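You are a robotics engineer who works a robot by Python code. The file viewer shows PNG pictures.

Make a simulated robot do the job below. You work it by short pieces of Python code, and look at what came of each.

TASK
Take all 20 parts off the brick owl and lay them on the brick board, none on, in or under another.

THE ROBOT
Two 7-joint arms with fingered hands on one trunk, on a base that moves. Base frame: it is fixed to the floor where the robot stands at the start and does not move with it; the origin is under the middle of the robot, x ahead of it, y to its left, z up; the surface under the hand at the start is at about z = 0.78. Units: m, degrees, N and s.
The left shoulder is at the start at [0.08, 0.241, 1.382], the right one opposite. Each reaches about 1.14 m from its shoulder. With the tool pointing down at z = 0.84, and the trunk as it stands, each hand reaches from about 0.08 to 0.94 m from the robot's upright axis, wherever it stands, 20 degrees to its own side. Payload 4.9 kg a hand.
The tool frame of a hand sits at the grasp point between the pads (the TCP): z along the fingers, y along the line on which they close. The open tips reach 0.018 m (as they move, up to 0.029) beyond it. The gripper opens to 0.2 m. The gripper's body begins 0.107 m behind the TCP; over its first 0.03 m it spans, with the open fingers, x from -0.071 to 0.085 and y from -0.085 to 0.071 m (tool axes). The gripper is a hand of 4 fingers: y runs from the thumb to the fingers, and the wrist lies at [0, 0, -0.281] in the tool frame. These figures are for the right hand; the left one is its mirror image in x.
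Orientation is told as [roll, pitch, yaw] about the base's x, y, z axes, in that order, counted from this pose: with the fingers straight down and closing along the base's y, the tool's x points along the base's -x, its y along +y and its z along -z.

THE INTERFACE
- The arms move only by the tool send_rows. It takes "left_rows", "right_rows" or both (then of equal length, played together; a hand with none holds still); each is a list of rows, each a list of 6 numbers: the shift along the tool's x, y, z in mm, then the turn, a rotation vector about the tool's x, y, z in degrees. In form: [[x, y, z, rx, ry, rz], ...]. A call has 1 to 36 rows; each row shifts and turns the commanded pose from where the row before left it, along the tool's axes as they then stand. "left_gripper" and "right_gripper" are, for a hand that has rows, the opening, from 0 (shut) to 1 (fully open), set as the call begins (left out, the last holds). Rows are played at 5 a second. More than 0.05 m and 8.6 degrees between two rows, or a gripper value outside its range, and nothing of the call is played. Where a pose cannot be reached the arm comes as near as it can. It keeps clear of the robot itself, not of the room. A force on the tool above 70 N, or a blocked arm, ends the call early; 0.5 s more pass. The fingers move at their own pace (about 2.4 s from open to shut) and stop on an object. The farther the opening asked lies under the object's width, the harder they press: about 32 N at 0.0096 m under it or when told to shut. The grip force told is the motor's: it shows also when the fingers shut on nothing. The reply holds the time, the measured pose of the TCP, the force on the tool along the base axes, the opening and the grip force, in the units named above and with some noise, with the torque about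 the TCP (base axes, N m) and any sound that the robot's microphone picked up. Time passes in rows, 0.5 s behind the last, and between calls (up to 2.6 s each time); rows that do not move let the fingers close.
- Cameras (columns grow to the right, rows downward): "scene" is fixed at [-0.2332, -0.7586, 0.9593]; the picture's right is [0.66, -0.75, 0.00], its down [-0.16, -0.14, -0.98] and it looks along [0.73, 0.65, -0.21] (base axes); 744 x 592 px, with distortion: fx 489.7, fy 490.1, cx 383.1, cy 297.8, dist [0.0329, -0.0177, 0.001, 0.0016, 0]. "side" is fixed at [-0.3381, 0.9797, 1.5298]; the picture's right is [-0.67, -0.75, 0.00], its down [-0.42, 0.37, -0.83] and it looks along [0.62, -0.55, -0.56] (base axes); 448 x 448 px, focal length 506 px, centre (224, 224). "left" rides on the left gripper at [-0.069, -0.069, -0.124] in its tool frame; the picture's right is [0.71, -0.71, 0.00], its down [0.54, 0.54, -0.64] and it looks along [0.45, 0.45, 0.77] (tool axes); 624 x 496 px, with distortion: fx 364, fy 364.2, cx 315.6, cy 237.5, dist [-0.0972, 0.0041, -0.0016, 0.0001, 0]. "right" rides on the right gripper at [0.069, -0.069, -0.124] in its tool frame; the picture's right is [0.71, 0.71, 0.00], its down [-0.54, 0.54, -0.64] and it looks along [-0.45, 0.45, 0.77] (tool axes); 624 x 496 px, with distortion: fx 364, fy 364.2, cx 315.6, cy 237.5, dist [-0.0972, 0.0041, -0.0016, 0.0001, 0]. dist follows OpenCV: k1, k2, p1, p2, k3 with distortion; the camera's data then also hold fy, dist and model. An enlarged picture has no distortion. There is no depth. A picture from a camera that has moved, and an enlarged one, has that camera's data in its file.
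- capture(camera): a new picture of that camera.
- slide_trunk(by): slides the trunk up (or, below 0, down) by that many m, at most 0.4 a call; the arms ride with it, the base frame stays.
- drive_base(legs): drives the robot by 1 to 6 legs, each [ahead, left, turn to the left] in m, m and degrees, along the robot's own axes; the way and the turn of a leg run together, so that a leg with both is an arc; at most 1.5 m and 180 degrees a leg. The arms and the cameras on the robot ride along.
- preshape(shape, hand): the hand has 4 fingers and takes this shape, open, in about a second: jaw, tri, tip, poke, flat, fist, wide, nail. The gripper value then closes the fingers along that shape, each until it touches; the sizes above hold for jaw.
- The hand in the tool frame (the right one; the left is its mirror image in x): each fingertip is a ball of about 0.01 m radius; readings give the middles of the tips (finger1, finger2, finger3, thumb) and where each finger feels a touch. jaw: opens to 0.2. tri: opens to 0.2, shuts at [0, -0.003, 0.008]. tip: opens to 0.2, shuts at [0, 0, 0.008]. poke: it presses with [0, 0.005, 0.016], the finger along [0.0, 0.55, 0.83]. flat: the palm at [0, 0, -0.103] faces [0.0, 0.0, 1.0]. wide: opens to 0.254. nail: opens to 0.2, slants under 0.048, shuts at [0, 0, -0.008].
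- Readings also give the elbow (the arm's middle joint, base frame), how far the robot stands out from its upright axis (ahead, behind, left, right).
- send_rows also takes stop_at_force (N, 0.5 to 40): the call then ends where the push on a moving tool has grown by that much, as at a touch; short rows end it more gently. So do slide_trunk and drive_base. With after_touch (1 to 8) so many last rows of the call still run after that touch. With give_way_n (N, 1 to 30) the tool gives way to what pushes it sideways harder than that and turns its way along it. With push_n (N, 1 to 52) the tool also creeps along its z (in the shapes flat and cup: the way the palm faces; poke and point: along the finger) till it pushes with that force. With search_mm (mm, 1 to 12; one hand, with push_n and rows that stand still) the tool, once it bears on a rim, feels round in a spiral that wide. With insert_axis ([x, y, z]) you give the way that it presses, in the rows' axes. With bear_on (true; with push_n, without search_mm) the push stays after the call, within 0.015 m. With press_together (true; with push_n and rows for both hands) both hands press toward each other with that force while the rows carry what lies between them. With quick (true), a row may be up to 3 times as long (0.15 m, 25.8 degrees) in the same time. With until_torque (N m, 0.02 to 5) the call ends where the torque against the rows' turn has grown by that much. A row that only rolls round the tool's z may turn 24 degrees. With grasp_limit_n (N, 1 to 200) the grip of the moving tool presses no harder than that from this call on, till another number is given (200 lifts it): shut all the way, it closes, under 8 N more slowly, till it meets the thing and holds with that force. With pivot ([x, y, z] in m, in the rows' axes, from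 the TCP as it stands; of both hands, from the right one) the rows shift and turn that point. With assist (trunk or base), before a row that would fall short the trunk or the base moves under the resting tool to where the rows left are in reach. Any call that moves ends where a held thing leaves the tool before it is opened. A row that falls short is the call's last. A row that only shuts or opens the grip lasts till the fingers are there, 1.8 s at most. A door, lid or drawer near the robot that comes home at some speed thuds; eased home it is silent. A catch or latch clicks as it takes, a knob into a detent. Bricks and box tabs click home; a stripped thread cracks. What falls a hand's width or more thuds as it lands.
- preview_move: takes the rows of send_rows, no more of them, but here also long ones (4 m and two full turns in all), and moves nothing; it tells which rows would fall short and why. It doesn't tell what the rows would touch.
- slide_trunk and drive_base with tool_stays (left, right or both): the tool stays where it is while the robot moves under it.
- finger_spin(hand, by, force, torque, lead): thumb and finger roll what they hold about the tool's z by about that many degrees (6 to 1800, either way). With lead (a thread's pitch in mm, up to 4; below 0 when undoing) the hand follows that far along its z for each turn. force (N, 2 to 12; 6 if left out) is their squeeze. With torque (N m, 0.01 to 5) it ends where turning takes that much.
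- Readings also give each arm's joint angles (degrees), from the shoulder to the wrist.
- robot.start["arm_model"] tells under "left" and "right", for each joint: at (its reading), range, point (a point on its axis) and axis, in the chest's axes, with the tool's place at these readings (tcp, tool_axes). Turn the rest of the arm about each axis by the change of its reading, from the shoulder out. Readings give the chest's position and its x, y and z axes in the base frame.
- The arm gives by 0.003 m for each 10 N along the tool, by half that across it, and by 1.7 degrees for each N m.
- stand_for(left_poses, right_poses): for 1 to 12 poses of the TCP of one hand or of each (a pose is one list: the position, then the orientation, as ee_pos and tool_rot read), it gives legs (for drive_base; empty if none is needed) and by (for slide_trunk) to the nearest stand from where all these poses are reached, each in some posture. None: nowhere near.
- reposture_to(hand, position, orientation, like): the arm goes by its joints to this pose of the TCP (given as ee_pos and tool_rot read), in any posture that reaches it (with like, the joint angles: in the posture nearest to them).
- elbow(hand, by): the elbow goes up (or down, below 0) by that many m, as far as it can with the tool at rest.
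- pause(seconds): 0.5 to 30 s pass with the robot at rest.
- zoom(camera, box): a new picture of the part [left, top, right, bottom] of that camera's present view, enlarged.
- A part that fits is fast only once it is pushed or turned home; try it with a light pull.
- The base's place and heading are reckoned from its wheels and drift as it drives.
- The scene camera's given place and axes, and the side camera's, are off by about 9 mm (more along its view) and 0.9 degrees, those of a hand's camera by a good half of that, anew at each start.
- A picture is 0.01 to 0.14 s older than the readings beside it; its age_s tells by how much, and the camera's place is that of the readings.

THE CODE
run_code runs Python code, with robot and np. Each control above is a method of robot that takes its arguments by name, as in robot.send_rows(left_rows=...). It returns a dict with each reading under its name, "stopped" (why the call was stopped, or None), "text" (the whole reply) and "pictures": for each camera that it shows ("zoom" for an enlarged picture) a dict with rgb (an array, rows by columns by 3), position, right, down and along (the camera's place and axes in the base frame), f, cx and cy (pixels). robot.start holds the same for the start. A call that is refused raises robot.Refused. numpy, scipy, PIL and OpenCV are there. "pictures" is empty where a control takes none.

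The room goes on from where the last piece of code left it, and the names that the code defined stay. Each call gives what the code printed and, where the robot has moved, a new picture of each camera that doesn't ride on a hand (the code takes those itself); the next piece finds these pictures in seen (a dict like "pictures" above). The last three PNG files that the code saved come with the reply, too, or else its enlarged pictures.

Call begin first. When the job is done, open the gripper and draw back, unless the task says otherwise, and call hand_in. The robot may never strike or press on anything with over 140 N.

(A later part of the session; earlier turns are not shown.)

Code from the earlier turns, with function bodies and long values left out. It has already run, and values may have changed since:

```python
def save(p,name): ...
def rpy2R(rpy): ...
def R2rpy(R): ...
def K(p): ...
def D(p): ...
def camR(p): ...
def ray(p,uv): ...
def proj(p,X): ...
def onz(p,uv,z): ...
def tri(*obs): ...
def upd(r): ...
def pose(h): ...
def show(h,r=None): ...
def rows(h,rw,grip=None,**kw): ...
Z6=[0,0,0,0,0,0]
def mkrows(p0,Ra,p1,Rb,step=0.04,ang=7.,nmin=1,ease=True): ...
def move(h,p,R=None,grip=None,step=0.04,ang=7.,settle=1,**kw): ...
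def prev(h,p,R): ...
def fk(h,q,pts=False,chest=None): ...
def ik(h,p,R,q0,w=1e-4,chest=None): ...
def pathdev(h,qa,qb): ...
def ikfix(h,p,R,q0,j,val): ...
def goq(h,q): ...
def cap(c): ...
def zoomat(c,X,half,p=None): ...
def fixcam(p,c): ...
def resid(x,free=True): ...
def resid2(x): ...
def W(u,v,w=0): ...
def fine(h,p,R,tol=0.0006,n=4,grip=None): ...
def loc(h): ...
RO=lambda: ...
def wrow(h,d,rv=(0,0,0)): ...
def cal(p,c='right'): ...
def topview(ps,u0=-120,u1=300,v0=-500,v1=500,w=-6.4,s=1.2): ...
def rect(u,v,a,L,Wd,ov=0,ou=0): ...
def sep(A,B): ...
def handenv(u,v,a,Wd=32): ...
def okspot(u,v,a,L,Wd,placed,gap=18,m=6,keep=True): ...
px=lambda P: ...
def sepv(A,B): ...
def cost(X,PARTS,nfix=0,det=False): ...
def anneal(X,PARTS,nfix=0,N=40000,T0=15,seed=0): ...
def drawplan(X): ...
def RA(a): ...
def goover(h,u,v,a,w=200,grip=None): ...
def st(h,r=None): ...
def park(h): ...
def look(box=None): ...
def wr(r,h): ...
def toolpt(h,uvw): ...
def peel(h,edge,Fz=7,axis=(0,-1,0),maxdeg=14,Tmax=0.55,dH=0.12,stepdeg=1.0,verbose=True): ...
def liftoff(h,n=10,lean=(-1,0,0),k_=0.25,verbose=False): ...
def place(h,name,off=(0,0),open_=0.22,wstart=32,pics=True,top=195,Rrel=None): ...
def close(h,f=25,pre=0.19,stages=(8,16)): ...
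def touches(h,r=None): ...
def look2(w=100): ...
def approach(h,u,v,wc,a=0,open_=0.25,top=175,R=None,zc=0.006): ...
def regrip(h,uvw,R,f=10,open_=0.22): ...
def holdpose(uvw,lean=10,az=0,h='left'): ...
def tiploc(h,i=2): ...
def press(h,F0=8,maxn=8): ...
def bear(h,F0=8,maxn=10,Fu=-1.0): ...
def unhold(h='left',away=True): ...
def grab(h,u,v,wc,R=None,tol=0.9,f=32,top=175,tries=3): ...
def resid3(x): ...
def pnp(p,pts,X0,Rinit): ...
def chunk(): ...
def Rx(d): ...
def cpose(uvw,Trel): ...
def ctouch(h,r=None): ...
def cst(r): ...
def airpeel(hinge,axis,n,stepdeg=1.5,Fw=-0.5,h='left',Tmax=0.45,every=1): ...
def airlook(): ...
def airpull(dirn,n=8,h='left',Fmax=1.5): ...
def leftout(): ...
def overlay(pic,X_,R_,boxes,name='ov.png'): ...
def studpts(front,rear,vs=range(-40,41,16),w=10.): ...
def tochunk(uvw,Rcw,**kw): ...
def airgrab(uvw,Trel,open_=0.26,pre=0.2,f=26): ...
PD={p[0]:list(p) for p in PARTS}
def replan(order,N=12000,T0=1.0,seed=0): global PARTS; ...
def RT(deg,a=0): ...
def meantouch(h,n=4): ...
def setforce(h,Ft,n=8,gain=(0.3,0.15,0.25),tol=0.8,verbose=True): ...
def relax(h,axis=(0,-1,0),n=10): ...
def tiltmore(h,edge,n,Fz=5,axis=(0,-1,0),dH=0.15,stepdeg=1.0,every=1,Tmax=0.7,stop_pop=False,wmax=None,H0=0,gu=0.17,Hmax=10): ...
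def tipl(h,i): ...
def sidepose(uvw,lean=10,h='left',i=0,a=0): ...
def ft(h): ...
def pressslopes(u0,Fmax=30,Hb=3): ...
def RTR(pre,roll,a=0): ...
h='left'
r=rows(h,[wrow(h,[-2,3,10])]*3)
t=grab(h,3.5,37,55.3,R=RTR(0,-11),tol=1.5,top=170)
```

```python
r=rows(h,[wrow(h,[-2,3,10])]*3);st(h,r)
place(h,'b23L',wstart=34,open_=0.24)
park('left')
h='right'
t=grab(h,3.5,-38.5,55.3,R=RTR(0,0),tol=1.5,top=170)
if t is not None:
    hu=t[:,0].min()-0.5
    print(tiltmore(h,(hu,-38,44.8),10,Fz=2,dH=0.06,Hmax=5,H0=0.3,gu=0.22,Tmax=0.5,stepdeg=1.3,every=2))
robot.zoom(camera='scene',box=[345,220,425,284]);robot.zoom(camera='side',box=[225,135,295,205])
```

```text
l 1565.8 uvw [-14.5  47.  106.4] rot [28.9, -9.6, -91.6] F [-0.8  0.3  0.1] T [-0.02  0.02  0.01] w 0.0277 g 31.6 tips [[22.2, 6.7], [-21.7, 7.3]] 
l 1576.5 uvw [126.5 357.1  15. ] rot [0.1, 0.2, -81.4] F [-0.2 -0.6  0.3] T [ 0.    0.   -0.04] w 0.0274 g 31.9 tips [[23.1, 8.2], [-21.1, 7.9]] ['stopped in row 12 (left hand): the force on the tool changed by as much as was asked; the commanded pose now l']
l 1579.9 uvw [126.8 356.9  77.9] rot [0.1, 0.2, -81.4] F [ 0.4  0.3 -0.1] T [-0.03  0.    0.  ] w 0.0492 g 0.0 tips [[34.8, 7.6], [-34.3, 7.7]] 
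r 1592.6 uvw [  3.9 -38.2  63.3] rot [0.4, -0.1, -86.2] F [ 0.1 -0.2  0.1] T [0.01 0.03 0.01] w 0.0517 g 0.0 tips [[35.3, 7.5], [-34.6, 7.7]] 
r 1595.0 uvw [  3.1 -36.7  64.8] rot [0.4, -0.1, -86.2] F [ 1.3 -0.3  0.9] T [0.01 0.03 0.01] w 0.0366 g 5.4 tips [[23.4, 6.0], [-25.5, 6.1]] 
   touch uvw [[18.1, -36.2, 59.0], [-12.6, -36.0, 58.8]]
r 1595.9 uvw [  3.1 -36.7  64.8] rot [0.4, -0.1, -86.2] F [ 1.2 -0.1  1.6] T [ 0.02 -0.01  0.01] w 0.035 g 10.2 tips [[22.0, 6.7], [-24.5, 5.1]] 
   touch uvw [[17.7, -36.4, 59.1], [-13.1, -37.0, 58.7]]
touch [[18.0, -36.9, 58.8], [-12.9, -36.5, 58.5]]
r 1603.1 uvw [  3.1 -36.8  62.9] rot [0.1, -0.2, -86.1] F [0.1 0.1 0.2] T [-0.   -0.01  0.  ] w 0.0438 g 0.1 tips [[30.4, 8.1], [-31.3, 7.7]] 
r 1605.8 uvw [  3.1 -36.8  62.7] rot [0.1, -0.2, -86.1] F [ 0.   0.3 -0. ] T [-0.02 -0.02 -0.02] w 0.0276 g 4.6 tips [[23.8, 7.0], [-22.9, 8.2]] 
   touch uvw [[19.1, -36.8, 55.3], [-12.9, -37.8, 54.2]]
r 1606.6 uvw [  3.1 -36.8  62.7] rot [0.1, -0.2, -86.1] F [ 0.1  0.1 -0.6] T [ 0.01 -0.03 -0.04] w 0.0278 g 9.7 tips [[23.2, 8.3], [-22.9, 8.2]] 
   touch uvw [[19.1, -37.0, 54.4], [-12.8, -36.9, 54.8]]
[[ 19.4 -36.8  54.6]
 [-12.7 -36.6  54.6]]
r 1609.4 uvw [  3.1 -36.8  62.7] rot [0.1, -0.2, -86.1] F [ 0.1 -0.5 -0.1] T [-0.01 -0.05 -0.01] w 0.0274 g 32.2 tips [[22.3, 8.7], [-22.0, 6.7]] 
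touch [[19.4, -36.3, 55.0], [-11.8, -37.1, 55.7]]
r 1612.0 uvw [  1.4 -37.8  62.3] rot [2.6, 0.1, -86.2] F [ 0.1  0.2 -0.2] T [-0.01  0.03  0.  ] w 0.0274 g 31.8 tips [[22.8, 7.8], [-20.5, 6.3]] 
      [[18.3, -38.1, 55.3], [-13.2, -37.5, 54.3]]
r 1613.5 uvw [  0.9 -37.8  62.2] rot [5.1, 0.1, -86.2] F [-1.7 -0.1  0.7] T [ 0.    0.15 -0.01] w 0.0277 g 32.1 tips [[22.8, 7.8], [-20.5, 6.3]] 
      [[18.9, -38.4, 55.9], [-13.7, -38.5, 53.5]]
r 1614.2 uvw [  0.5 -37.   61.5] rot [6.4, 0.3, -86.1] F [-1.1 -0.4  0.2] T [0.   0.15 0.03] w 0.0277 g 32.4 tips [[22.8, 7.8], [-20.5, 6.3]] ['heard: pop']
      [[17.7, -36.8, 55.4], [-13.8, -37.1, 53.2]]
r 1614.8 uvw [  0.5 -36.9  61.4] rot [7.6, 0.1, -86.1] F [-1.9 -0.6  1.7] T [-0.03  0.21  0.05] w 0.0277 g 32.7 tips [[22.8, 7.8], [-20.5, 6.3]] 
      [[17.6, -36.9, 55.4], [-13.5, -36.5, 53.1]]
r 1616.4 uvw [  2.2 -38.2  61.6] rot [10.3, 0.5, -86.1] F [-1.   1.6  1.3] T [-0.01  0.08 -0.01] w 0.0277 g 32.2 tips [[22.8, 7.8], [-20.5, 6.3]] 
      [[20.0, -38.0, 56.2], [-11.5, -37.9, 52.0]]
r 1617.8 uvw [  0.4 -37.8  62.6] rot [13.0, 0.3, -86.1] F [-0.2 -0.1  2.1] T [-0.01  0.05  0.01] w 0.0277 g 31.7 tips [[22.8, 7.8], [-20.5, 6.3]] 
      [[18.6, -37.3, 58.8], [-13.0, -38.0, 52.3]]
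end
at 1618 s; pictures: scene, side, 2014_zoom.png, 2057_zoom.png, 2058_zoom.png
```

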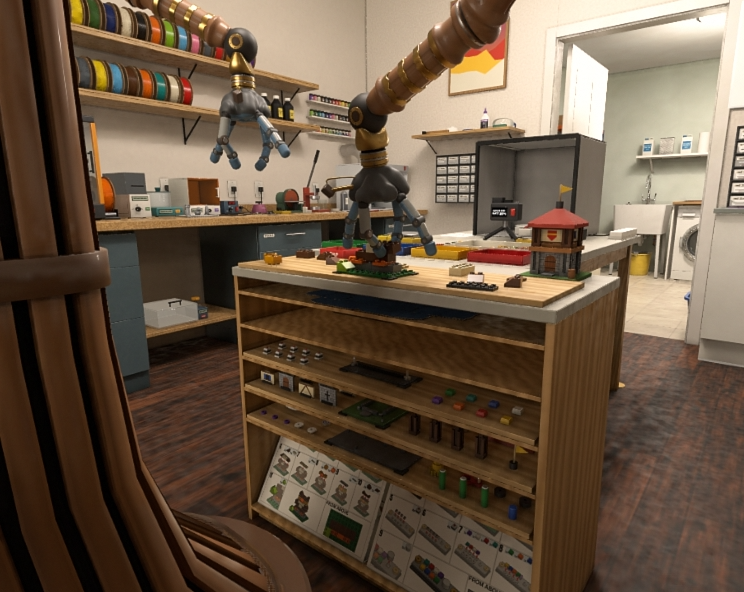

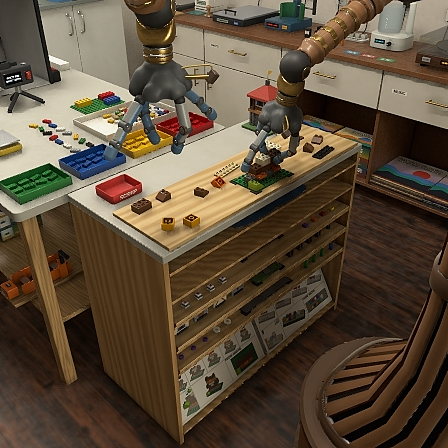

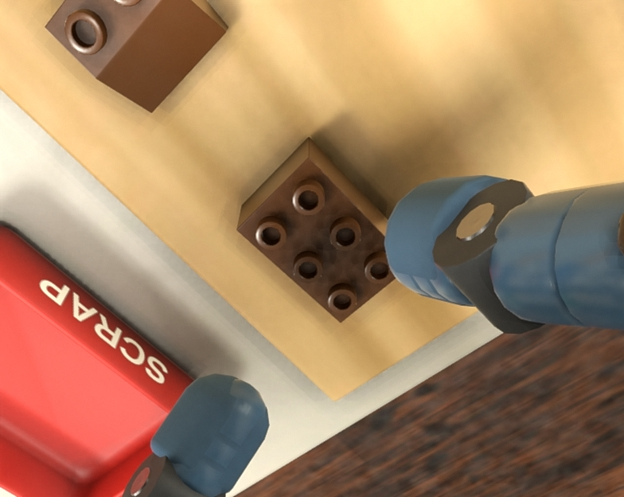

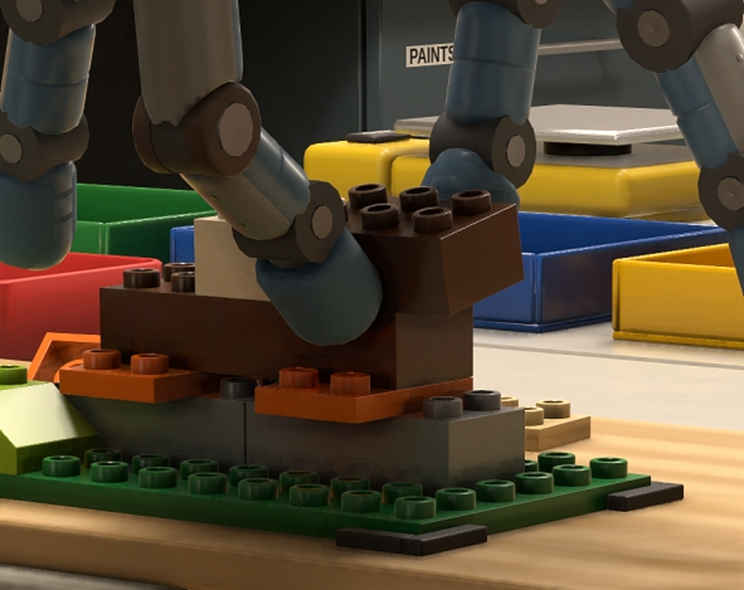

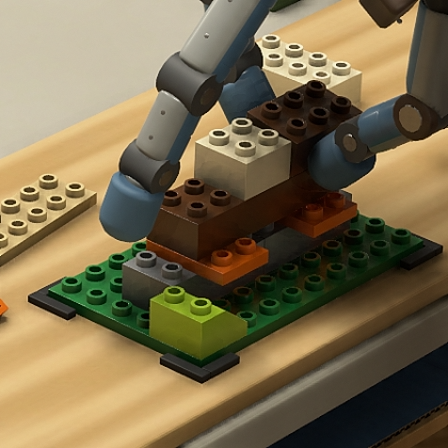

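```python
print(tiltmore(h,(-13,-38,44.8),10,Fz=1.5,dH=0.065,Hmax=3,H0=0.1,gu=0.22,Tmax=0.5,stepdeg=1.55,every=5))
ok=liftoff(h)
robot.zoom(camera='scene',box=[345,215,425,279]);robot.zoom(camera='side',box=[225,135,295,205])
print(PD)
```

```text
r 1621.8 uvw [ -1.  -38.   64.5] rot [20.5, 0.1, -86.2] F [0.4 0.9 2.4] T [0.03 0.09 0.01] w 0.0278 g 31.5 tips [[22.8, 7.8], [-20.5, 6.3]] 
      [[18.2, -37.9, 62.8], [-12.8, -38.1, 53.2]]
r 1625.6 uvw [ -4.1 -38.4  66.9] rot [28.4, 0.2, -86.2] F [-1.1 -0.1  1.6] T [-0.07  0.01  0.03] w 0.028 g 31.9 tips [[22.3, 6.6], [-22.0, 7.6]] 
      [[14.0, -38.0, 68.5], [-14.8, -38.6, 52.5]]
end
r 1631.2 uvw [ -4.7 -38.9  74.9] rot [28.5, 0.3, -86.1] F [-0.6 -0.2  0.1] T [0.   0.01 0.  ] w 0.0279 g 32.0 tips [[21.9, 6.9], [-22.0, 7.6]] 
{'earR': ['earR', 32, 32, 'right'], 'earL': ['earL', 32, 32, 'left'], 'tile': ['tile', 32, 32, 'right'], 'black': ['black', 96, 32, 'right'], 'ochreR': ['ochreR', 32, 32, 'left'], 'ochreL': ['ochreL', 32, 32, 'left'], 'beak': ['beak', 32, 32, 'left'], 'tanplate': ['tanplate', 96, 32, 'left'], 'slopeR': ['slopeR', 32, 32, 'right'], 'slopeL': ['slopeL', 32, 32, 'left'], 'tan24': ['tan24', 64, 32, 'right'], 'b23R': ['b23R', 48, 32, 'right'], 'b23L': ['b23L', 48, 32, 'left'], 'tan22': ['tan22', 32, 32, 'right'], 'b26': ['b26', 96, 32, 'left'], 'footR': ['footR', 48, 48, 'right'], 'footL': ['footL', 48, 48, 'left'], 'lime': ['lime', 32, 32, 'left'], 'greyR': ['greyR', 64, 32, 'right'], 'greyL': ['greyL', 64, 32, 'left']}
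at 1631 s; pictures: scene, side, 2079_zoom.png, 2080_zoom.png
```

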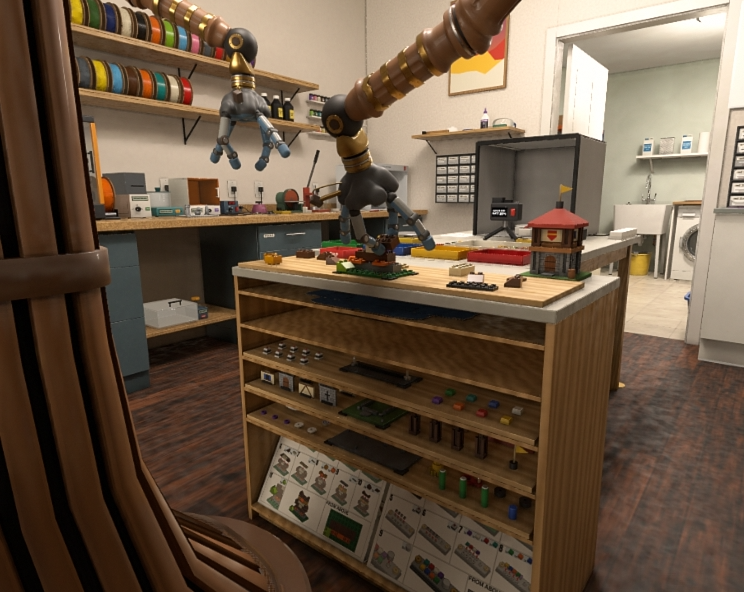

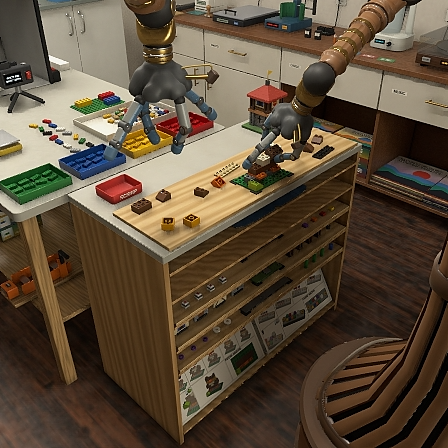

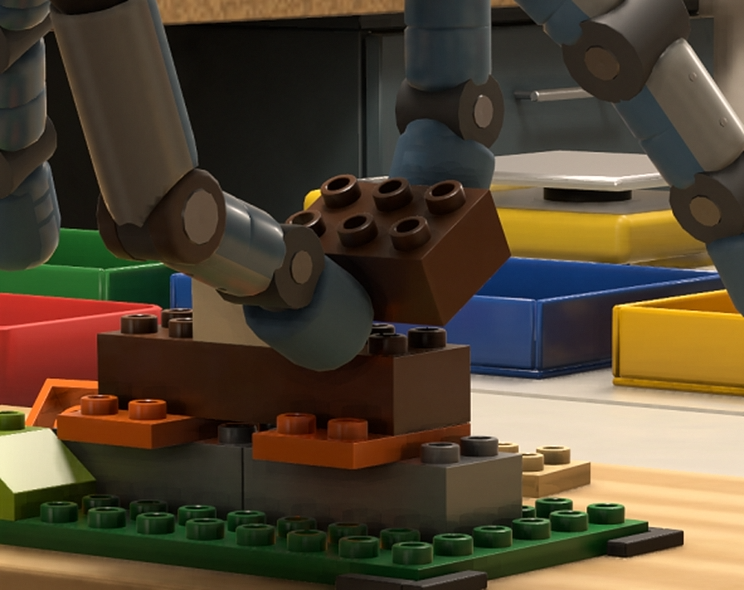

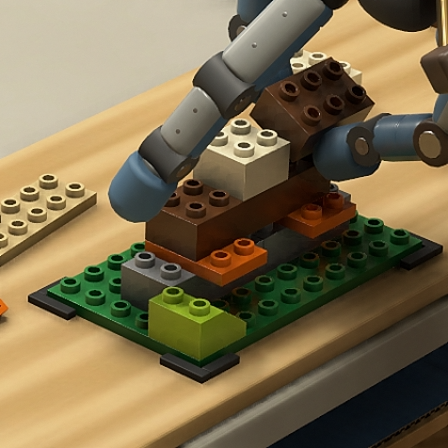

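```python
r=rows(h,[wrow(h,[-2,-3,10])]*3);st(h,r)
place(h,'b23R',wstart=34,open_=0.24)
t=grab(h,3,-0.8,55.3,R=RTR(0,0),tol=1.5,top=170)
if t is not None:
    hu=t[:,0].min()-0.5
    print(tiltmore(h,(hu,0,44.8),10,Fz=2,dH=0.06,Hmax=5,H0=0.3,gu=0.22,Tmax=0.5,stepdeg=1.3,every=2))
robot.zoom(camera='scene',box=[345,220,425,284]);robot.zoom(camera='side',box=[225,135,295,205])
```

```text
r 1632.1 uvw [-11.  -45.7 104.1] rot [28.5, 0.3, -86.1] F [-0.8 -0.1 -0.4] T [ 0.01 -0.01  0.  ] w 0.0279 g 32.0 tips [[21.9, 6.9], [-22.0, 7.6]] 
r 1642.6 uvw [111.5 -78.8  13.6] rot [0.0, 0.1, -136.0] F [ 0.3  0.1 -1. ] T [0.01 0.03 0.  ] w 0.0279 g 32.3 tips [[21.9, 6.9], [-22.0, 7.6]] ['stopped in row 12 (right hand): the force on the tool changed by as much as was asked; the commanded pose now ']
r 1645.8 uvw [111.  -79.7  78.2] rot [0.1, 0.2, -136.0] F [-0.1  0.3 -0.1] T [ 0.    0.03 -0.02] w 0.0465 g 0.2 tips [[33.7, 8.5], [-33.7, 7.8]] 
r 1653.3 uvw [ 3.2 -0.6 62.9] rot [0.1, -0.2, -86.4] F [-0.1  0.6 -0.5] T [-0.03  0.    0.  ] w 0.0482 g 0.0 tips [[34.6, 9.6], [-35.1, 8.2]] 
r 1655.7 uvw [ 3.3 -0.7 62.7] rot [0.1, -0.2, -86.4] F [-0.2  0.1  0.1] T [-0.05  0.01  0.  ] w 0.0263 g 5.5 tips [[22.8, 8.5], [-24.0, 8.3]] 
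   touch uvw [[19.3, -0.8, 54.0], [-12.5, -0.5, 54.3]]
r 1656.5 uvw [ 3.2 -0.7 62.8] rot [0.1, -0.2, -86.4] F [-0.4  0.1  0. ] T [0.05 0.01 0.01] w 0.0263 g 9.8 tips [[22.8, 8.5], [-22.6, 7.7]] 
   touch uvw [[19.4, -0.9, 54.0], [-12.0, -0.6, 55.6]]
touch [[19.5, -0.8, 54.7], [-12.9, -0.7, 55.1]]
r 1659.2 uvw [ 3.3 -0.7 62.7] rot [0.1, -0.2, -86.4] F [ 0.1  0.1 -0. ] T [-0.03  0.01  0.02] w 0.0262 g 32.0 tips [[22.8, 8.3], [-22.3, 6.8]] 
touch [[19.1, -0.6, 54.7], [-11.6, -0.5, 56.3]]
r 1661.7 uvw [ 2.8 -0.9 62.5] rot [2.6, 0.0, -86.4] F [-1.8 -0.3  0.1] T [-0.04  0.12 -0.01] w 0.0263 g 32.1 tips [[22.9, 8.0], [-20.8, 7.1]] 
      [[18.6, -0.5, 55.3], [-11.8, -1.6, 54.9]]
r 1662.4 uvw [ 3.3 -0.2 63. ] rot [3.6, -0.2, -86.5] F [-1.1 -1.2  0. ] T [-0.05  0.19  0.01] w 0.0263 g 32.1 tips [[22.9, 8.0], [-20.8, 7.1]] ['heard: pop']
      [[20.0, -0.1, 55.7], [-11.2, -0.1, 54.7]]
r 1663.1 uvw [ 2.8 -0.3 63.4] rot [5.2, 0.0, -86.6] F [-1.   0.3 -0.1] T [ 0.02  0.16 -0.02] w 0.0265 g 31.6 tips [[22.9, 8.0], [-20.8, 7.1]] 
      [[19.9, -0.3, 56.2], [-11.7, -0.9, 55.5]]
r 1664.6 uvw [ 2.4  0.  63.2] rot [7.4, -0.1, -86.5] F [-1.5  0.2  0.4] T [0.01 0.18 0.  ] w 0.0267 g 31.7 tips [[22.9, 8.0], [-20.8, 7.1]] 
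      [[19.1, 0.4, 57.1], [-11.0, -0.1, 54.3]]
r 1666.0 uvw [ 2.2  0.1 63.7] rot [10.5, -0.2, -86.4] F [-1.1  0.3  1.4] T [ 0.01  0.12 -0.01] w 0.0267 g 32.6 tips [[22.9, 8.0], [-20.8, 7.1]] 
      [[19.7, 0.7, 58.7], [-11.5, 0.3, 55.0]]
r 1667.5 uvw [-0.2  0.4 63.2] rot [13.1, 0.0, -86.5] F [-0.9  1.1  2.9] T [0.04 0.09 0.02] w 0.0269 g 31.7 tips [[22.9, 8.0], [-20.8, 7.1]] 
      [[17.5, -0.1, 58.9], [-13.3, 0.6, 52.6]]
end
at 1668 s; pictures: scene, side, 2092_zoom.png, 2119_zoom.png, 2120_zoom.png
```

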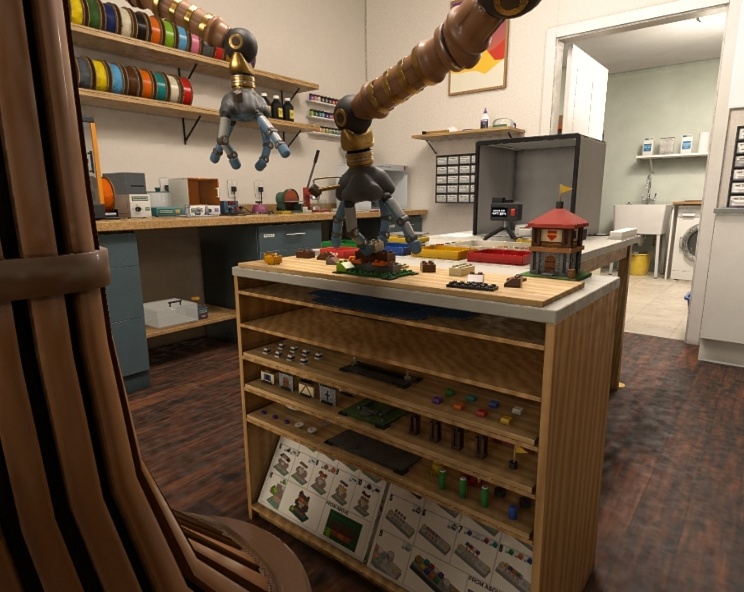

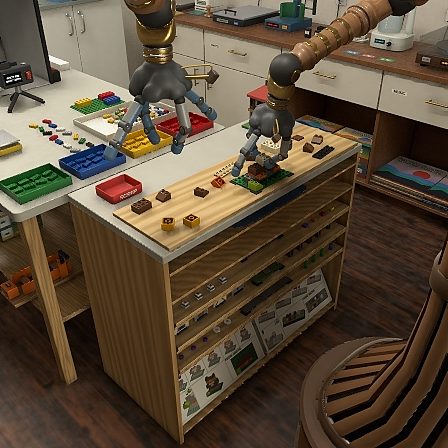

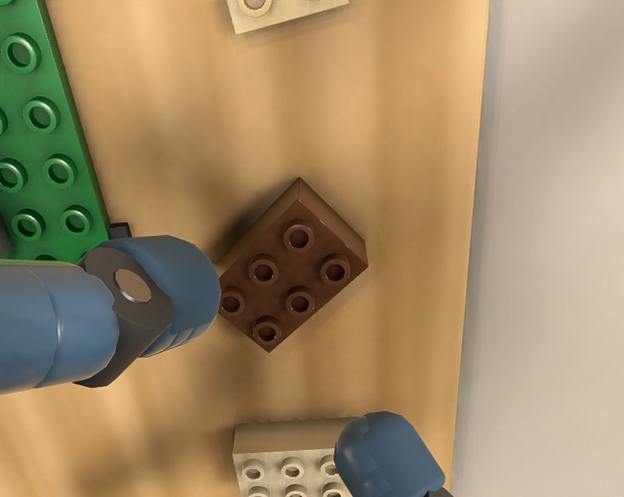

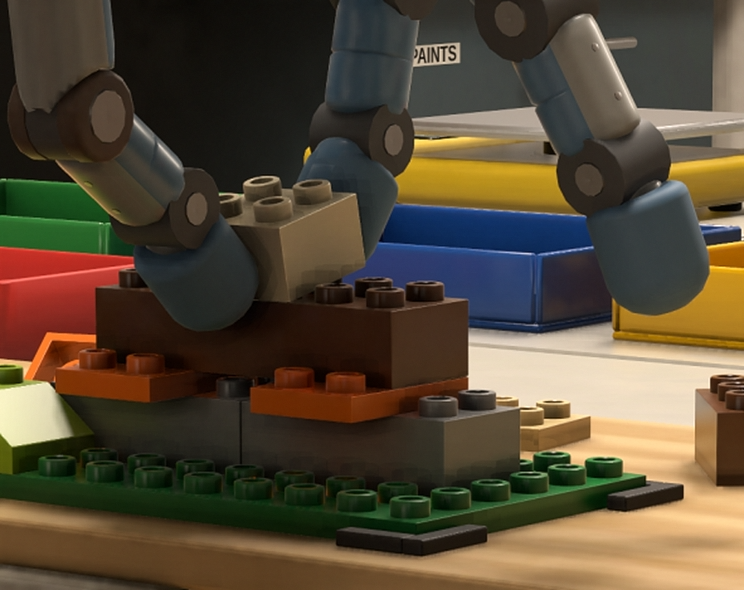

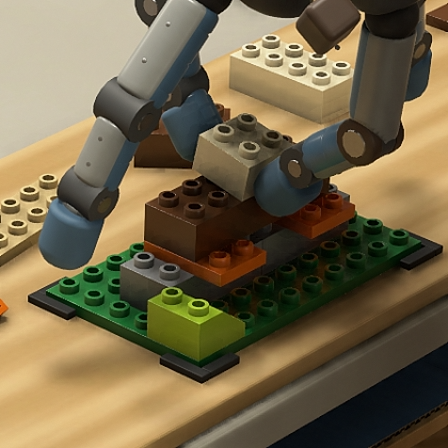

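```python
print(tiltmore(h,(-12.8,0,44.8),10,Fz=1.5,dH=0.065,Hmax=3,H0=0.1,gu=0.22,Tmax=0.5,stepdeg=1.55,every=5))
ok=liftoff(h)
robot.zoom(camera='scene',box=[345,215,425,279]);robot.zoom(camera='side',box=[225,135,295,205])
```

```text
r 1671.5 uvw [-1.1 -0.6 66.2] rot [20.8, 0.1, -86.5] F [-3.  -1.1  1.1] T [-0.02  0.06  0.02] w 0.027 g 31.6 tips [[22.6, 6.5], [-21.8, 6.2]] 
      [[16.6, -0.3, 65.8], [-13.7, -0.4, 53.8]]
r 1675.0 uvw [-5.2 -0.4 66.3] rot [28.6, 0.2, -86.4] F [-0.9  0.2  2.2] T [0.01 0.05 0.01] w 0.0268 g 31.8 tips [[22.6, 6.5], [-22.0, 8.9]] 
      [[12.5, -1.1, 67.3], [-16.2, 0.1, 51.3]]
end
r 1680.6 uvw [-5.8  0.6 76.4] rot [28.6, 0.1, -86.4] F [ 0.5 -0.5 -0.2] T [-0.03  0.    0.01] w 0.0268 g 31.9 tips [[21.8, 6.9], [-22.0, 8.9]]
at 1681 s; pictures: scene, side, 2141_zoom.png, 2142_zoom.png
```

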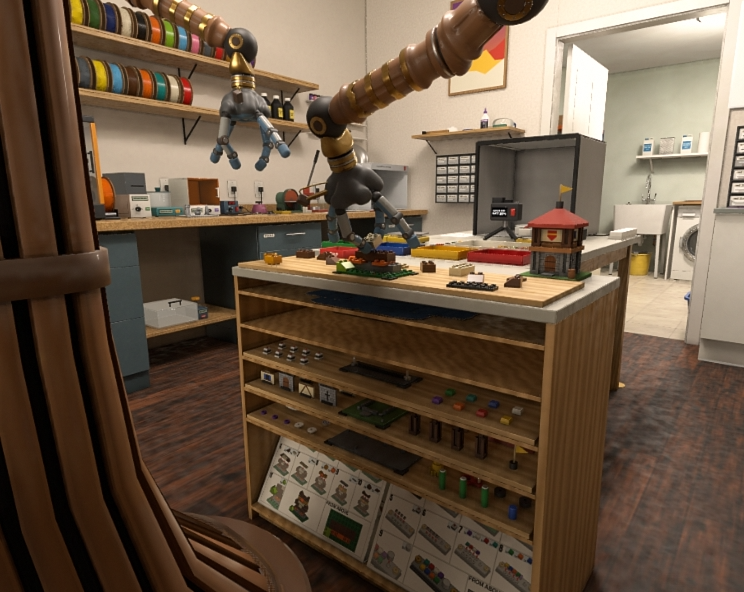

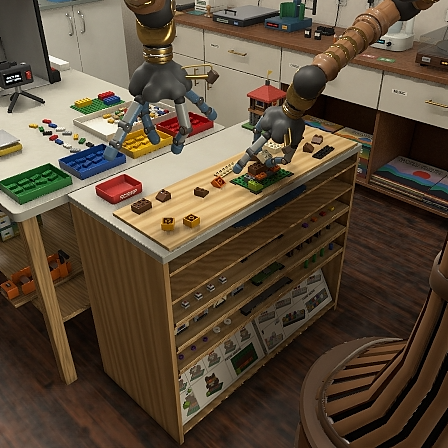

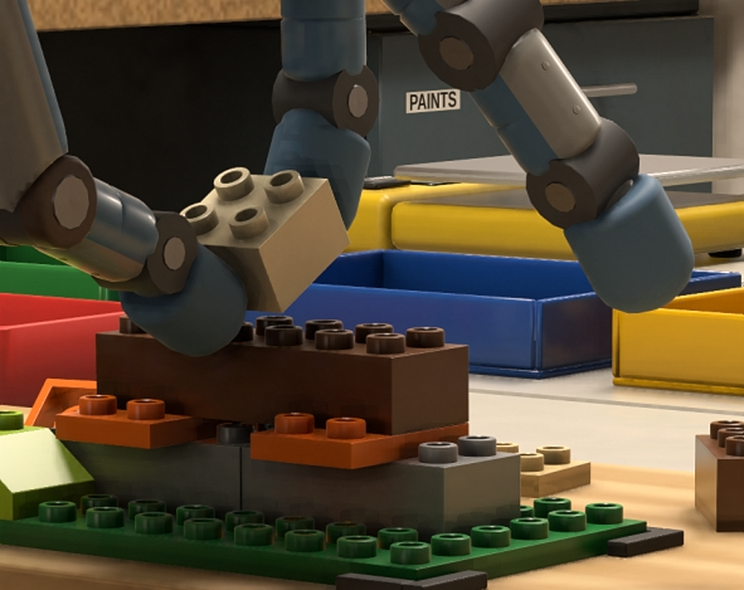

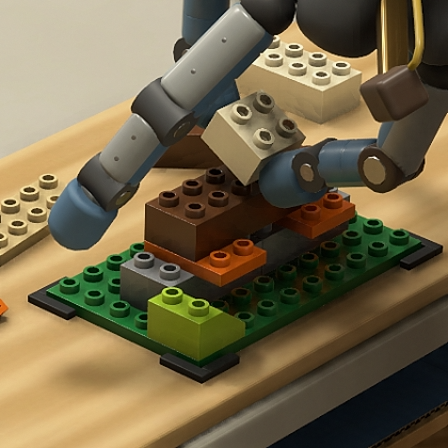

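```python
r=rows(h,[wrow(h,[-2,0,10])]*3);st(h,r)
place(h,'tan22',wstart=34,open_=0.24)
park('right')
h='left'
t=grab(h,3,-0.8,36.5,R=RTR(3,0),tol=1.5,top=170)
print([tipl(h,i).tolist() for i in range(4)])
if t is not None:
    hu=t[:,0].min()-0.5
    print(tiltmore(h,(hu,0,25.6),8,Fz=2.5,dH=0.06,Hmax=6,H0=0.3,gu=0.22,Tmax=0.55,stepdeg=1.2,every=2))
robot.zoom(camera='scene',box=[345,225,425,289]);robot.zoom(camera='side',box=[225,140,295,210])
```

```text
r 1681.7 uvw [-12.5   0.5 105.1] rot [28.6, 0.1, -86.4] F [ 0.3  0.1 -0.2] T [ 0.    0.   -0.03] w 0.0268 g 32.1 tips [[21.8, 6.9], [-22.0, 8.9]] 
r 1693.6 uvw [ -14.3 -379.8   13.3] rot [-0.1, 0.1, -163.5] F [0.4 0.1 0.2] T [-0.01  0.01  0.02] w 0.0272 g 32.2 tips [[21.8, 6.9], [-22.0, 8.9]] ['stopped in row 12 (right hand): the force on the tool changed by as much as was asked; the commanded pose now ']
r 1696.8 uvw [ -13.2 -380.4   77.7] rot [0.0, 0.1, -163.5] F [0.4 0.1 0.4] T [-0.02 -0.03  0.05] w 0.0486 g 0.0 tips [[33.9, 7.8], [-34.6, 8.0]] 
l 1714.2 uvw [ 2.6  0.3 44.3] rot [3.4, 0.3, -86.6] F [0.  0.3 0. ] T [-0.01  0.04  0.  ] w 0.0509 g 0.2 tips [[34.8, 7.6], [-34.5, 7.7]] 
l 1716.4 uvw [ 2.6  0.2 44.8] rot [3.3, 0.3, -86.6] F [0.4 0.1 0.5] T [0.   0.04 0.01] w 0.0365 g 4.5 tips [[24.0, 6.2], [-23.9, 6.7]] 
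   touch uvw [[18.6, -0.3, 39.7], [-12.5, 0.5, 37.3]]
l 1717.3 uvw [ 2.5  0.2 44.8] rot [3.3, 0.3, -86.6] F [0.1 0.2 1.3] T [ 0.    0.03 -0.02] w 0.0347 g 10.5 tips [[24.0, 6.2], [-23.2, 7.0]] 
   touch uvw [[19.0, 0.0, 39.6], [-11.0, 0.6, 36.8]]
touch [[18.9, -0.3, 39.7], [-12.2, 0.0, 37.3]]
l 1724.1 uvw [ 2.6 -0.7 41.9] rot [3.2, 0.2, -86.6] F [-0.1 -0.7 -0.1] T [ 0.02 -0.01 -0.01] w 0.043 g 0.1 tips [[30.6, 8.1], [-30.9, 7.5]] 
l 1726.9 uvw [ 2.7 -1.  42.1] rot [3.2, 0.2, -86.6] F [0.  0.  0.2] T [0.02 0.02 0.04] w 0.0264 g 5.0 tips [[24.1, 7.8], [-23.8, 8.3]] 
   touch uvw [[18.7, -1.1, 35.8], [-12.9, -1.3, 32.5]]
l 1728.0 uvw [ 2.6 -1.  42.1] rot [3.1, 0.2, -86.6] F [ 0.1 -0.1 -0. ] T [-0.01  0.05 -0.01] w 0.0263 g 10.1 tips [[22.9, 8.1], [-23.8, 8.3]] 
   touch uvw [[18.7, -0.8, 35.5], [-12.0, -1.5, 32.4]]
[[ 18.8  -1.   35. ]
 [-12.9  -0.9  32.3]]
l 1735.6 uvw [ 3.  -1.  44.7] rot [3.3, 0.0, -86.0] F [-0.1  0.1  0.1] T [ 0.04  0.01 -0.02] w 0.042 g 0.1 tips [[30.9, 8.9], [-32.0, 8.7]] 
l 1737.4 uvw [ 2.9 -1.  44.7] rot [3.3, 0.0, -86.0] F [ 0.1 -0.1  0.5] T [-0.02  0.01  0.02] w 0.0367 g 5.5 tips [[23.6, 6.2], [-24.1, 6.2]] ['stopped in row 3 (left hand): the held thing left the tool; the commanded pose is now the measured one']
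   touch uvw [[17.9, -1.2, 39.7], [-12.3, -1.2, 37.2]]
l 1738.2 uvw [ 3.  -1.  44.8] rot [3.3, 0.0, -86.0] F [ 0.2 -0.2  0.1] T [0.03 0.02 0.  ] w 0.0337 g 10.2 tips [[23.3, 5.7], [-23.8, 7.2]] 
   touch uvw [[18.8, -1.0, 39.6], [-12.8, -0.7, 37.4]]
[[ 18.6  -1.   39.7]
 [-12.1  -1.2  37.4]]
l 1745.9 uvw [ 4.6 -1.8 43.4] rot [3.3, -0.1, -86.2] F [-0.1  0.4 -0.3] T [ 0.02 -0.02 -0.02] w 0.0446 g 0.0 tips [[31.7, 7.9], [-31.8, 8.2]] 
l 1748.5 uvw [ 4.6 -1.3 43.1] rot [3.3, -0.1, -86.2] F [ 0.1 -0.2  0.1] T [-0.   -0.02  0.05] w 0.0334 g 4.6 tips [[22.9, 6.4], [-24.2, 7.4]] 
   touch uvw [[19.3, -1.3, 37.9], [-11.6, -0.7, 35.3]]
l 1749.3 uvw [ 4.  -1.8 42.8] rot [3.3, -0.1, -86.1] F [ 0.  -0.3  0.1] T [0.   0.   0.02] w 0.0329 g 10.0 tips [[22.9, 6.4], [-24.3, 7.6]] 
   touch uvw [[18.7, -2.2, 38.4], [-11.1, -1.5, 34.7]]
[[ 19.   -1.7  37.7]
 [-11.4  -1.7  35.2]]
l 1752.2 uvw [ 4.  -1.9 42.8] rot [3.3, -0.1, -86.2] F [-0.3 -0.5  0.2] T [ 0.    0.02 -0.03] w 0.0321 g 31.7 tips [[22.0, 6.4], [-22.6, 5.6]] 
touch [[19.4, -1.4, 37.6], [-11.4, -1.5, 34.7]]
[[4.1, -118.2, 36.9], [26.3, -1.5, 37.7], [4.7, 114.1, 37.4], [-18.2, -2.1, 35.9]]
l 1754.7 uvw [ 3.5 -2.2 42.8] rot [5.3, 0.2, -86.6] F [ 1.  -0.1  1.7] T [ 0.    0.06 -0.01] w 0.0324 g 32.2 tips [[22.0, 6.4], [-22.6, 5.6]] 
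      [[20.2, -2.1, 37.8], [-11.5, -2.2, 35.0]]
l 1756.1 uvw [ 2.6 -2.  41.8] rot [7.3, -0.2, -86.6] F [-1.1  0.3  2.4] T [-0.    0.23  0.02] w 0.0324 g 31.5 tips [[22.0, 6.4], [-22.6, 5.6]] 
      [[18.7, -2.0, 37.5], [-12.2, -2.6, 33.4]]
l 1757.7 uvw [ 2.  -2.2 43.9] rot [9.7, 0.0, -86.5] F [-2.5  0.5  3. ] T [-0.    0.26 -0.04] w 0.0325 g 32.0 tips [[22.0, 6.4], [-22.6, 5.6]] 
      [[18.6, -1.9, 40.0], [-12.9, -1.8, 34.6]]
l 1759.1 uvw [ 3.2 -0.9 46.4] rot [12.2, -0.2, -86.6] F [-2.2 -1.1  2.8] T [-0.03  0.29  0.  ] w 0.0325 g 32.3 tips [[21.8, 6.9], [-22.6, 5.6]] 
      [[19.7, -1.0, 43.5], [-11.0, -0.5, 35.9]]
end
at 1759 s; pictures: scene, side, 2154_zoom.png, 2225_zoom.png, 2226_zoom.png
```

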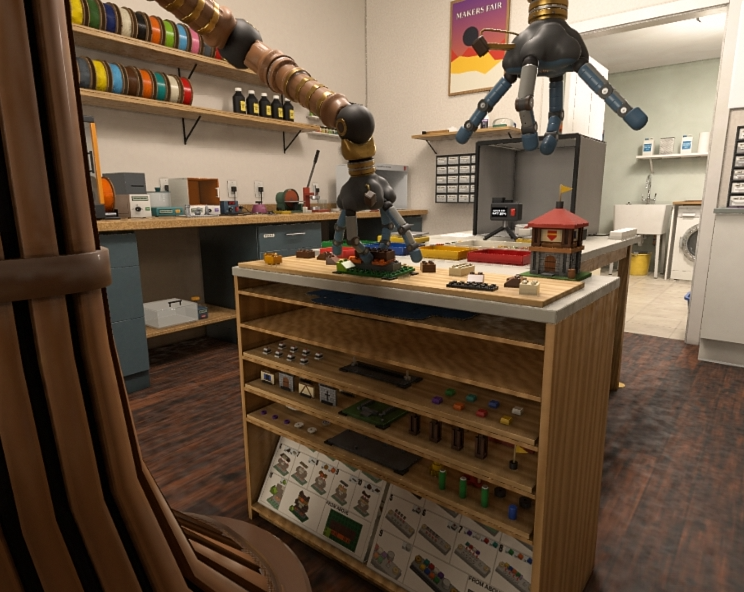

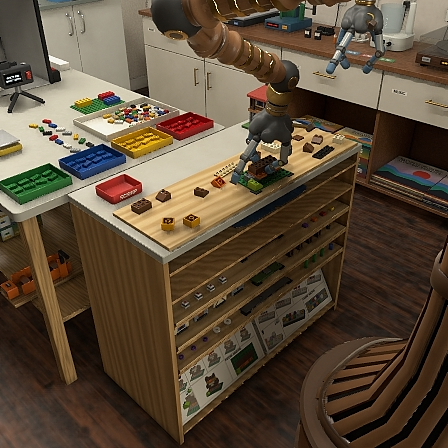

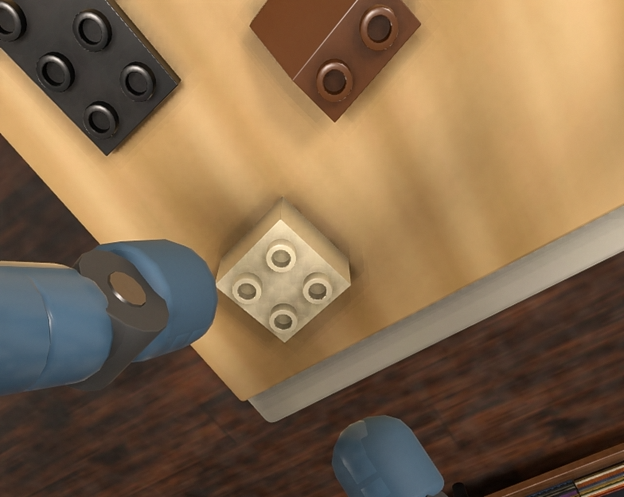

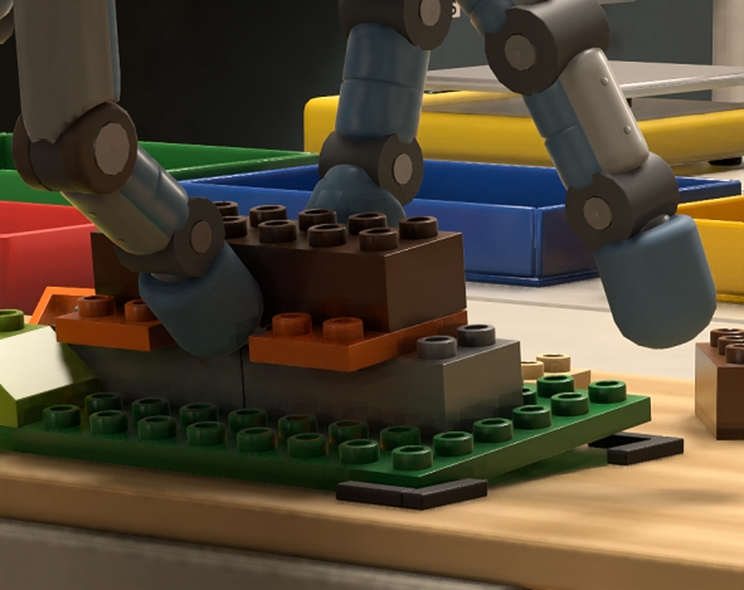

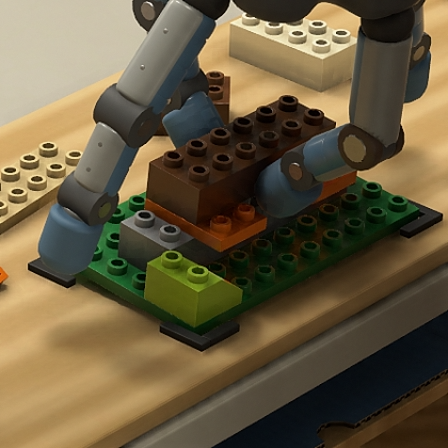

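```python
setforce(h,np.array([-4.5,0,6.5]),n=7,gain=(0.3,0.15,0.3))
robot.zoom(camera='scene',box=[345,225,425,289]);robot.zoom(camera='side',box=[225,140,295,210])
```

```text
l 1760.5 uvw [ 3.6 -1.1 46. ] rot [12.2, -0.1, -86.6] F [-1.7 -0.5  4.4] T [ 0.01  0.34 -0.01] w 0.0322 g 32.1 tips [[21.8, 6.9], [-22.6, 5.6]] 
      [[20.3, -1.7, 43.8], [-10.1, -0.6, 35.7]]
l 1761.2 uvw [ 2.6 -1.3 43.5] rot [12.1, -0.1, -86.6] F [-1.1  0.1  5.4] T [-0.03  0.4  -0.03] w 0.0323 g 32.1 tips [[21.8, 6.9], [-22.6, 5.6]] ['heard: pop, pop']
      [[19.7, -2.2, 41.0], [-11.8, -0.6, 32.5]]
l 1762.0 uvw [ 3.3 -1.3 42.9] rot [12.1, -0.1, -86.6] F [-2.8  0.3  6. ] T [-0.04  0.33 -0.01] w 0.0323 g 32.3 tips [[21.8, 6.9], [-22.6, 5.6]] 
      [[20.0, -1.3, 40.4], [-11.4, -1.1, 33.1]]
l 1762.7 uvw [ 3.7 -1.6 43. ] rot [12.1, -0.1, -86.6] F [-3.3  1.1  5.3] T [-0.01  0.33  0.  ] w 0.0323 g 31.9 tips [[21.8, 6.9], [-22.6, 5.6]] ['heard: pop']
      [[21.0, -1.3, 41.0], [-9.8, -1.3, 33.0]]
l 1763.4 uvw [ 3.7 -1.6 43. ] rot [12.1, -0.1, -86.6] F [-3.   1.6  5.3] T [-0.    0.38 -0.03] w 0.0323 g 31.8 tips [[21.8, 6.9], [-22.6, 5.6]] 
      [[20.4, -2.2, 40.1], [-11.0, -1.2, 32.7]]
l 1764.2 uvw [ 3.5 -2.3 42.5] rot [12.1, -0.1, -86.6] F [-4.5  0.4  5.9] T [ 0.04  0.37 -0.05] w 0.0324 g 32.3 tips [[21.8, 6.9], [-22.6, 5.6]] ['heard: pop']
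      [[20.7, -2.0, 40.2], [-10.5, -2.1, 32.4]]
at 1764 s; pictures: scene, side, 2235_zoom.png, 2236_zoom.png
```

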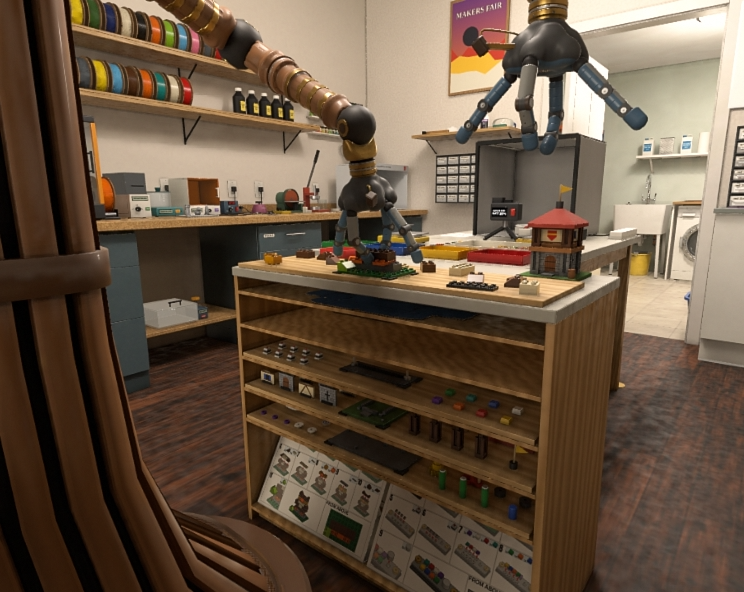

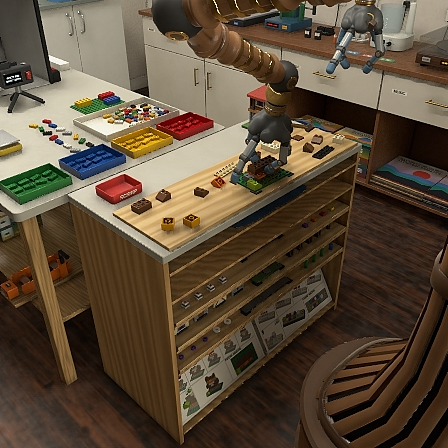

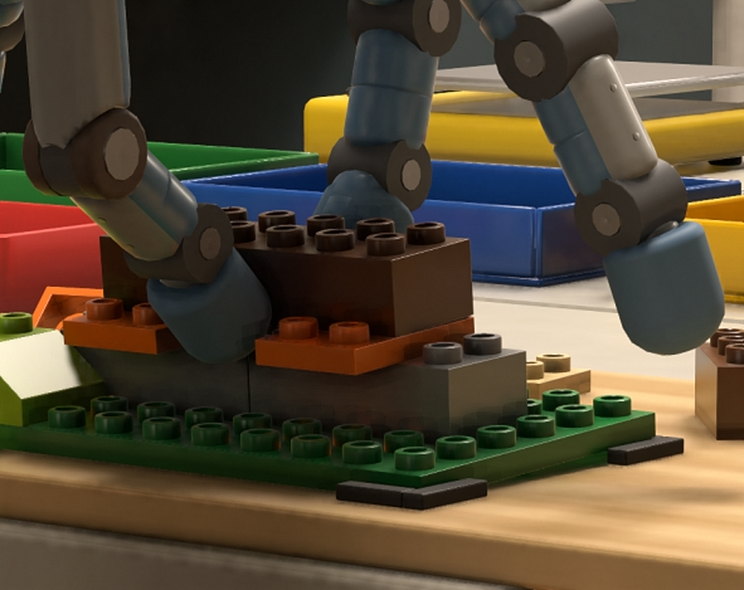

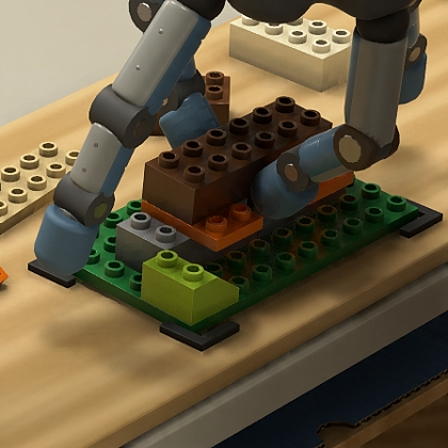

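```python
for k in range(6):
    r=rows(h,[wrow(h,[-0.9,0.1,0]),Z6,Z6]);F,T=st(h,r)
    if F[0]>4: break
setforce(h,np.array([0,0,8]),n=5,gain=(0.15,0.15,0.3))
robot.zoom(camera='scene',box=[378,248,422,283]);robot.zoom(camera='side',box=[225,155,265,195])
```

```text
l 1764.9 uvw [ 3.8 -2.4 42.2] rot [12.1, -0.1, -86.6] F [-2.7  0.1  6.8] T [ 0.02  0.34 -0.1 ] w 0.0317 g 32.2 tips [[22.0, 6.1], [-22.9, 5.6]] 
l 1765.6 uvw [ 3.6 -2.4 42.1] rot [12.3, -0.2, -86.6] F [-0.  -0.4  7.3] T [-0.02  0.28 -0.02] w 0.0317 g 32.2 tips [[22.0, 6.1], [-21.4, 6.2]] 
l 1766.3 uvw [ 3.2 -2.2 42.3] rot [12.4, -0.3, -86.6] F [ 2.2 -1.1  7.2] T [ 0.01  0.25 -0.07] w 0.0317 g 31.8 tips [[22.0, 6.1], [-21.4, 6.2]] 
l 1767.0 uvw [ 3.  -2.3 43.8] rot [12.5, -0.2, -86.6] F [ 2.8 -0.7  7. ] T [ 0.03  0.26 -0.02] w 0.0317 g 32.0 tips [[22.0, 6.1], [-21.4, 6.2]] 
l 1767.7 uvw [ 2.6 -2.4 44.1] rot [12.6, -0.1, -86.6] F [ 4.  -0.6  7.4] T [-0.01  0.16 -0.06] w 0.0317 g 31.7 tips [[22.0, 6.1], [-21.4, 6.2]] 
l 1768.4 uvw [ 2.7 -2.1 43.7] rot [12.7, 0.0, -86.6] F [ 3.9 -1.4  8. ] T [-0.01  0.12 -0.01] w 0.0316 g 32.0 tips [[22.0, 6.1], [-21.4, 6.2]] 
l 1769.6 uvw [ 3.  -2.1 43.2] rot [12.6, -0.1, -86.6] F [ 4.1 -1.8  8. ] T [-0.01  0.2   0.  ] w 0.0316 g 31.8 tips [[22.0, 6.1], [-21.4, 6.2]] 
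      [[20.0, -2.4, 39.9], [-10.7, -1.7, 32.5]]
l 1770.3 uvw [ 2.9 -2.1 43.4] rot [12.6, -0.1, -86.6] F [ 3.9 -1.1  7.2] T [ 0.    0.17 -0.01] w 0.0316 g 32.3 tips [[22.0, 6.1], [-21.4, 6.2]] 
      [[21.1, -2.1, 41.6], [-11.5, -1.8, 33.1]]
l 1771.0 uvw [ 4.6 -1.9 42.6] rot [12.4, -0.2, -86.6] F [ 2.5 -0.7  7.9] T [-0.02  0.29 -0.05] w 0.0318 g 32.4 tips [[22.0, 6.1], [-21.4, 6.2]] 
      [[21.8, -1.8, 39.6], [-10.1, -1.8, 32.4]]
l 1771.7 uvw [ 4.5 -1.9 42.6] rot [12.3, -0.1, -86.7] F [ 1.9 -1.   7.7] T [ 0.02  0.25 -0.06] w 0.0318 g 32.0 tips [[22.0, 6.1], [-21.4, 6.2]] 
      [[21.0, -1.2, 40.0], [-9.1, -2.3, 31.3]]
l 1772.4 uvw [ 4.7 -1.9 42.7] rot [12.4, 0.0, -86.3] F [ 0.8 -0.8  7.1] T [ 0.02  0.28 -0.07] w 0.0318 g 31.8 tips [[22.0, 6.1], [-21.4, 6.2]] 
      [[21.2, -2.5, 40.9], [-9.3, -1.9, 32.4]]
at 1772 s; pictures: scene, side, 2250_zoom.png, 2251_zoom.png
```

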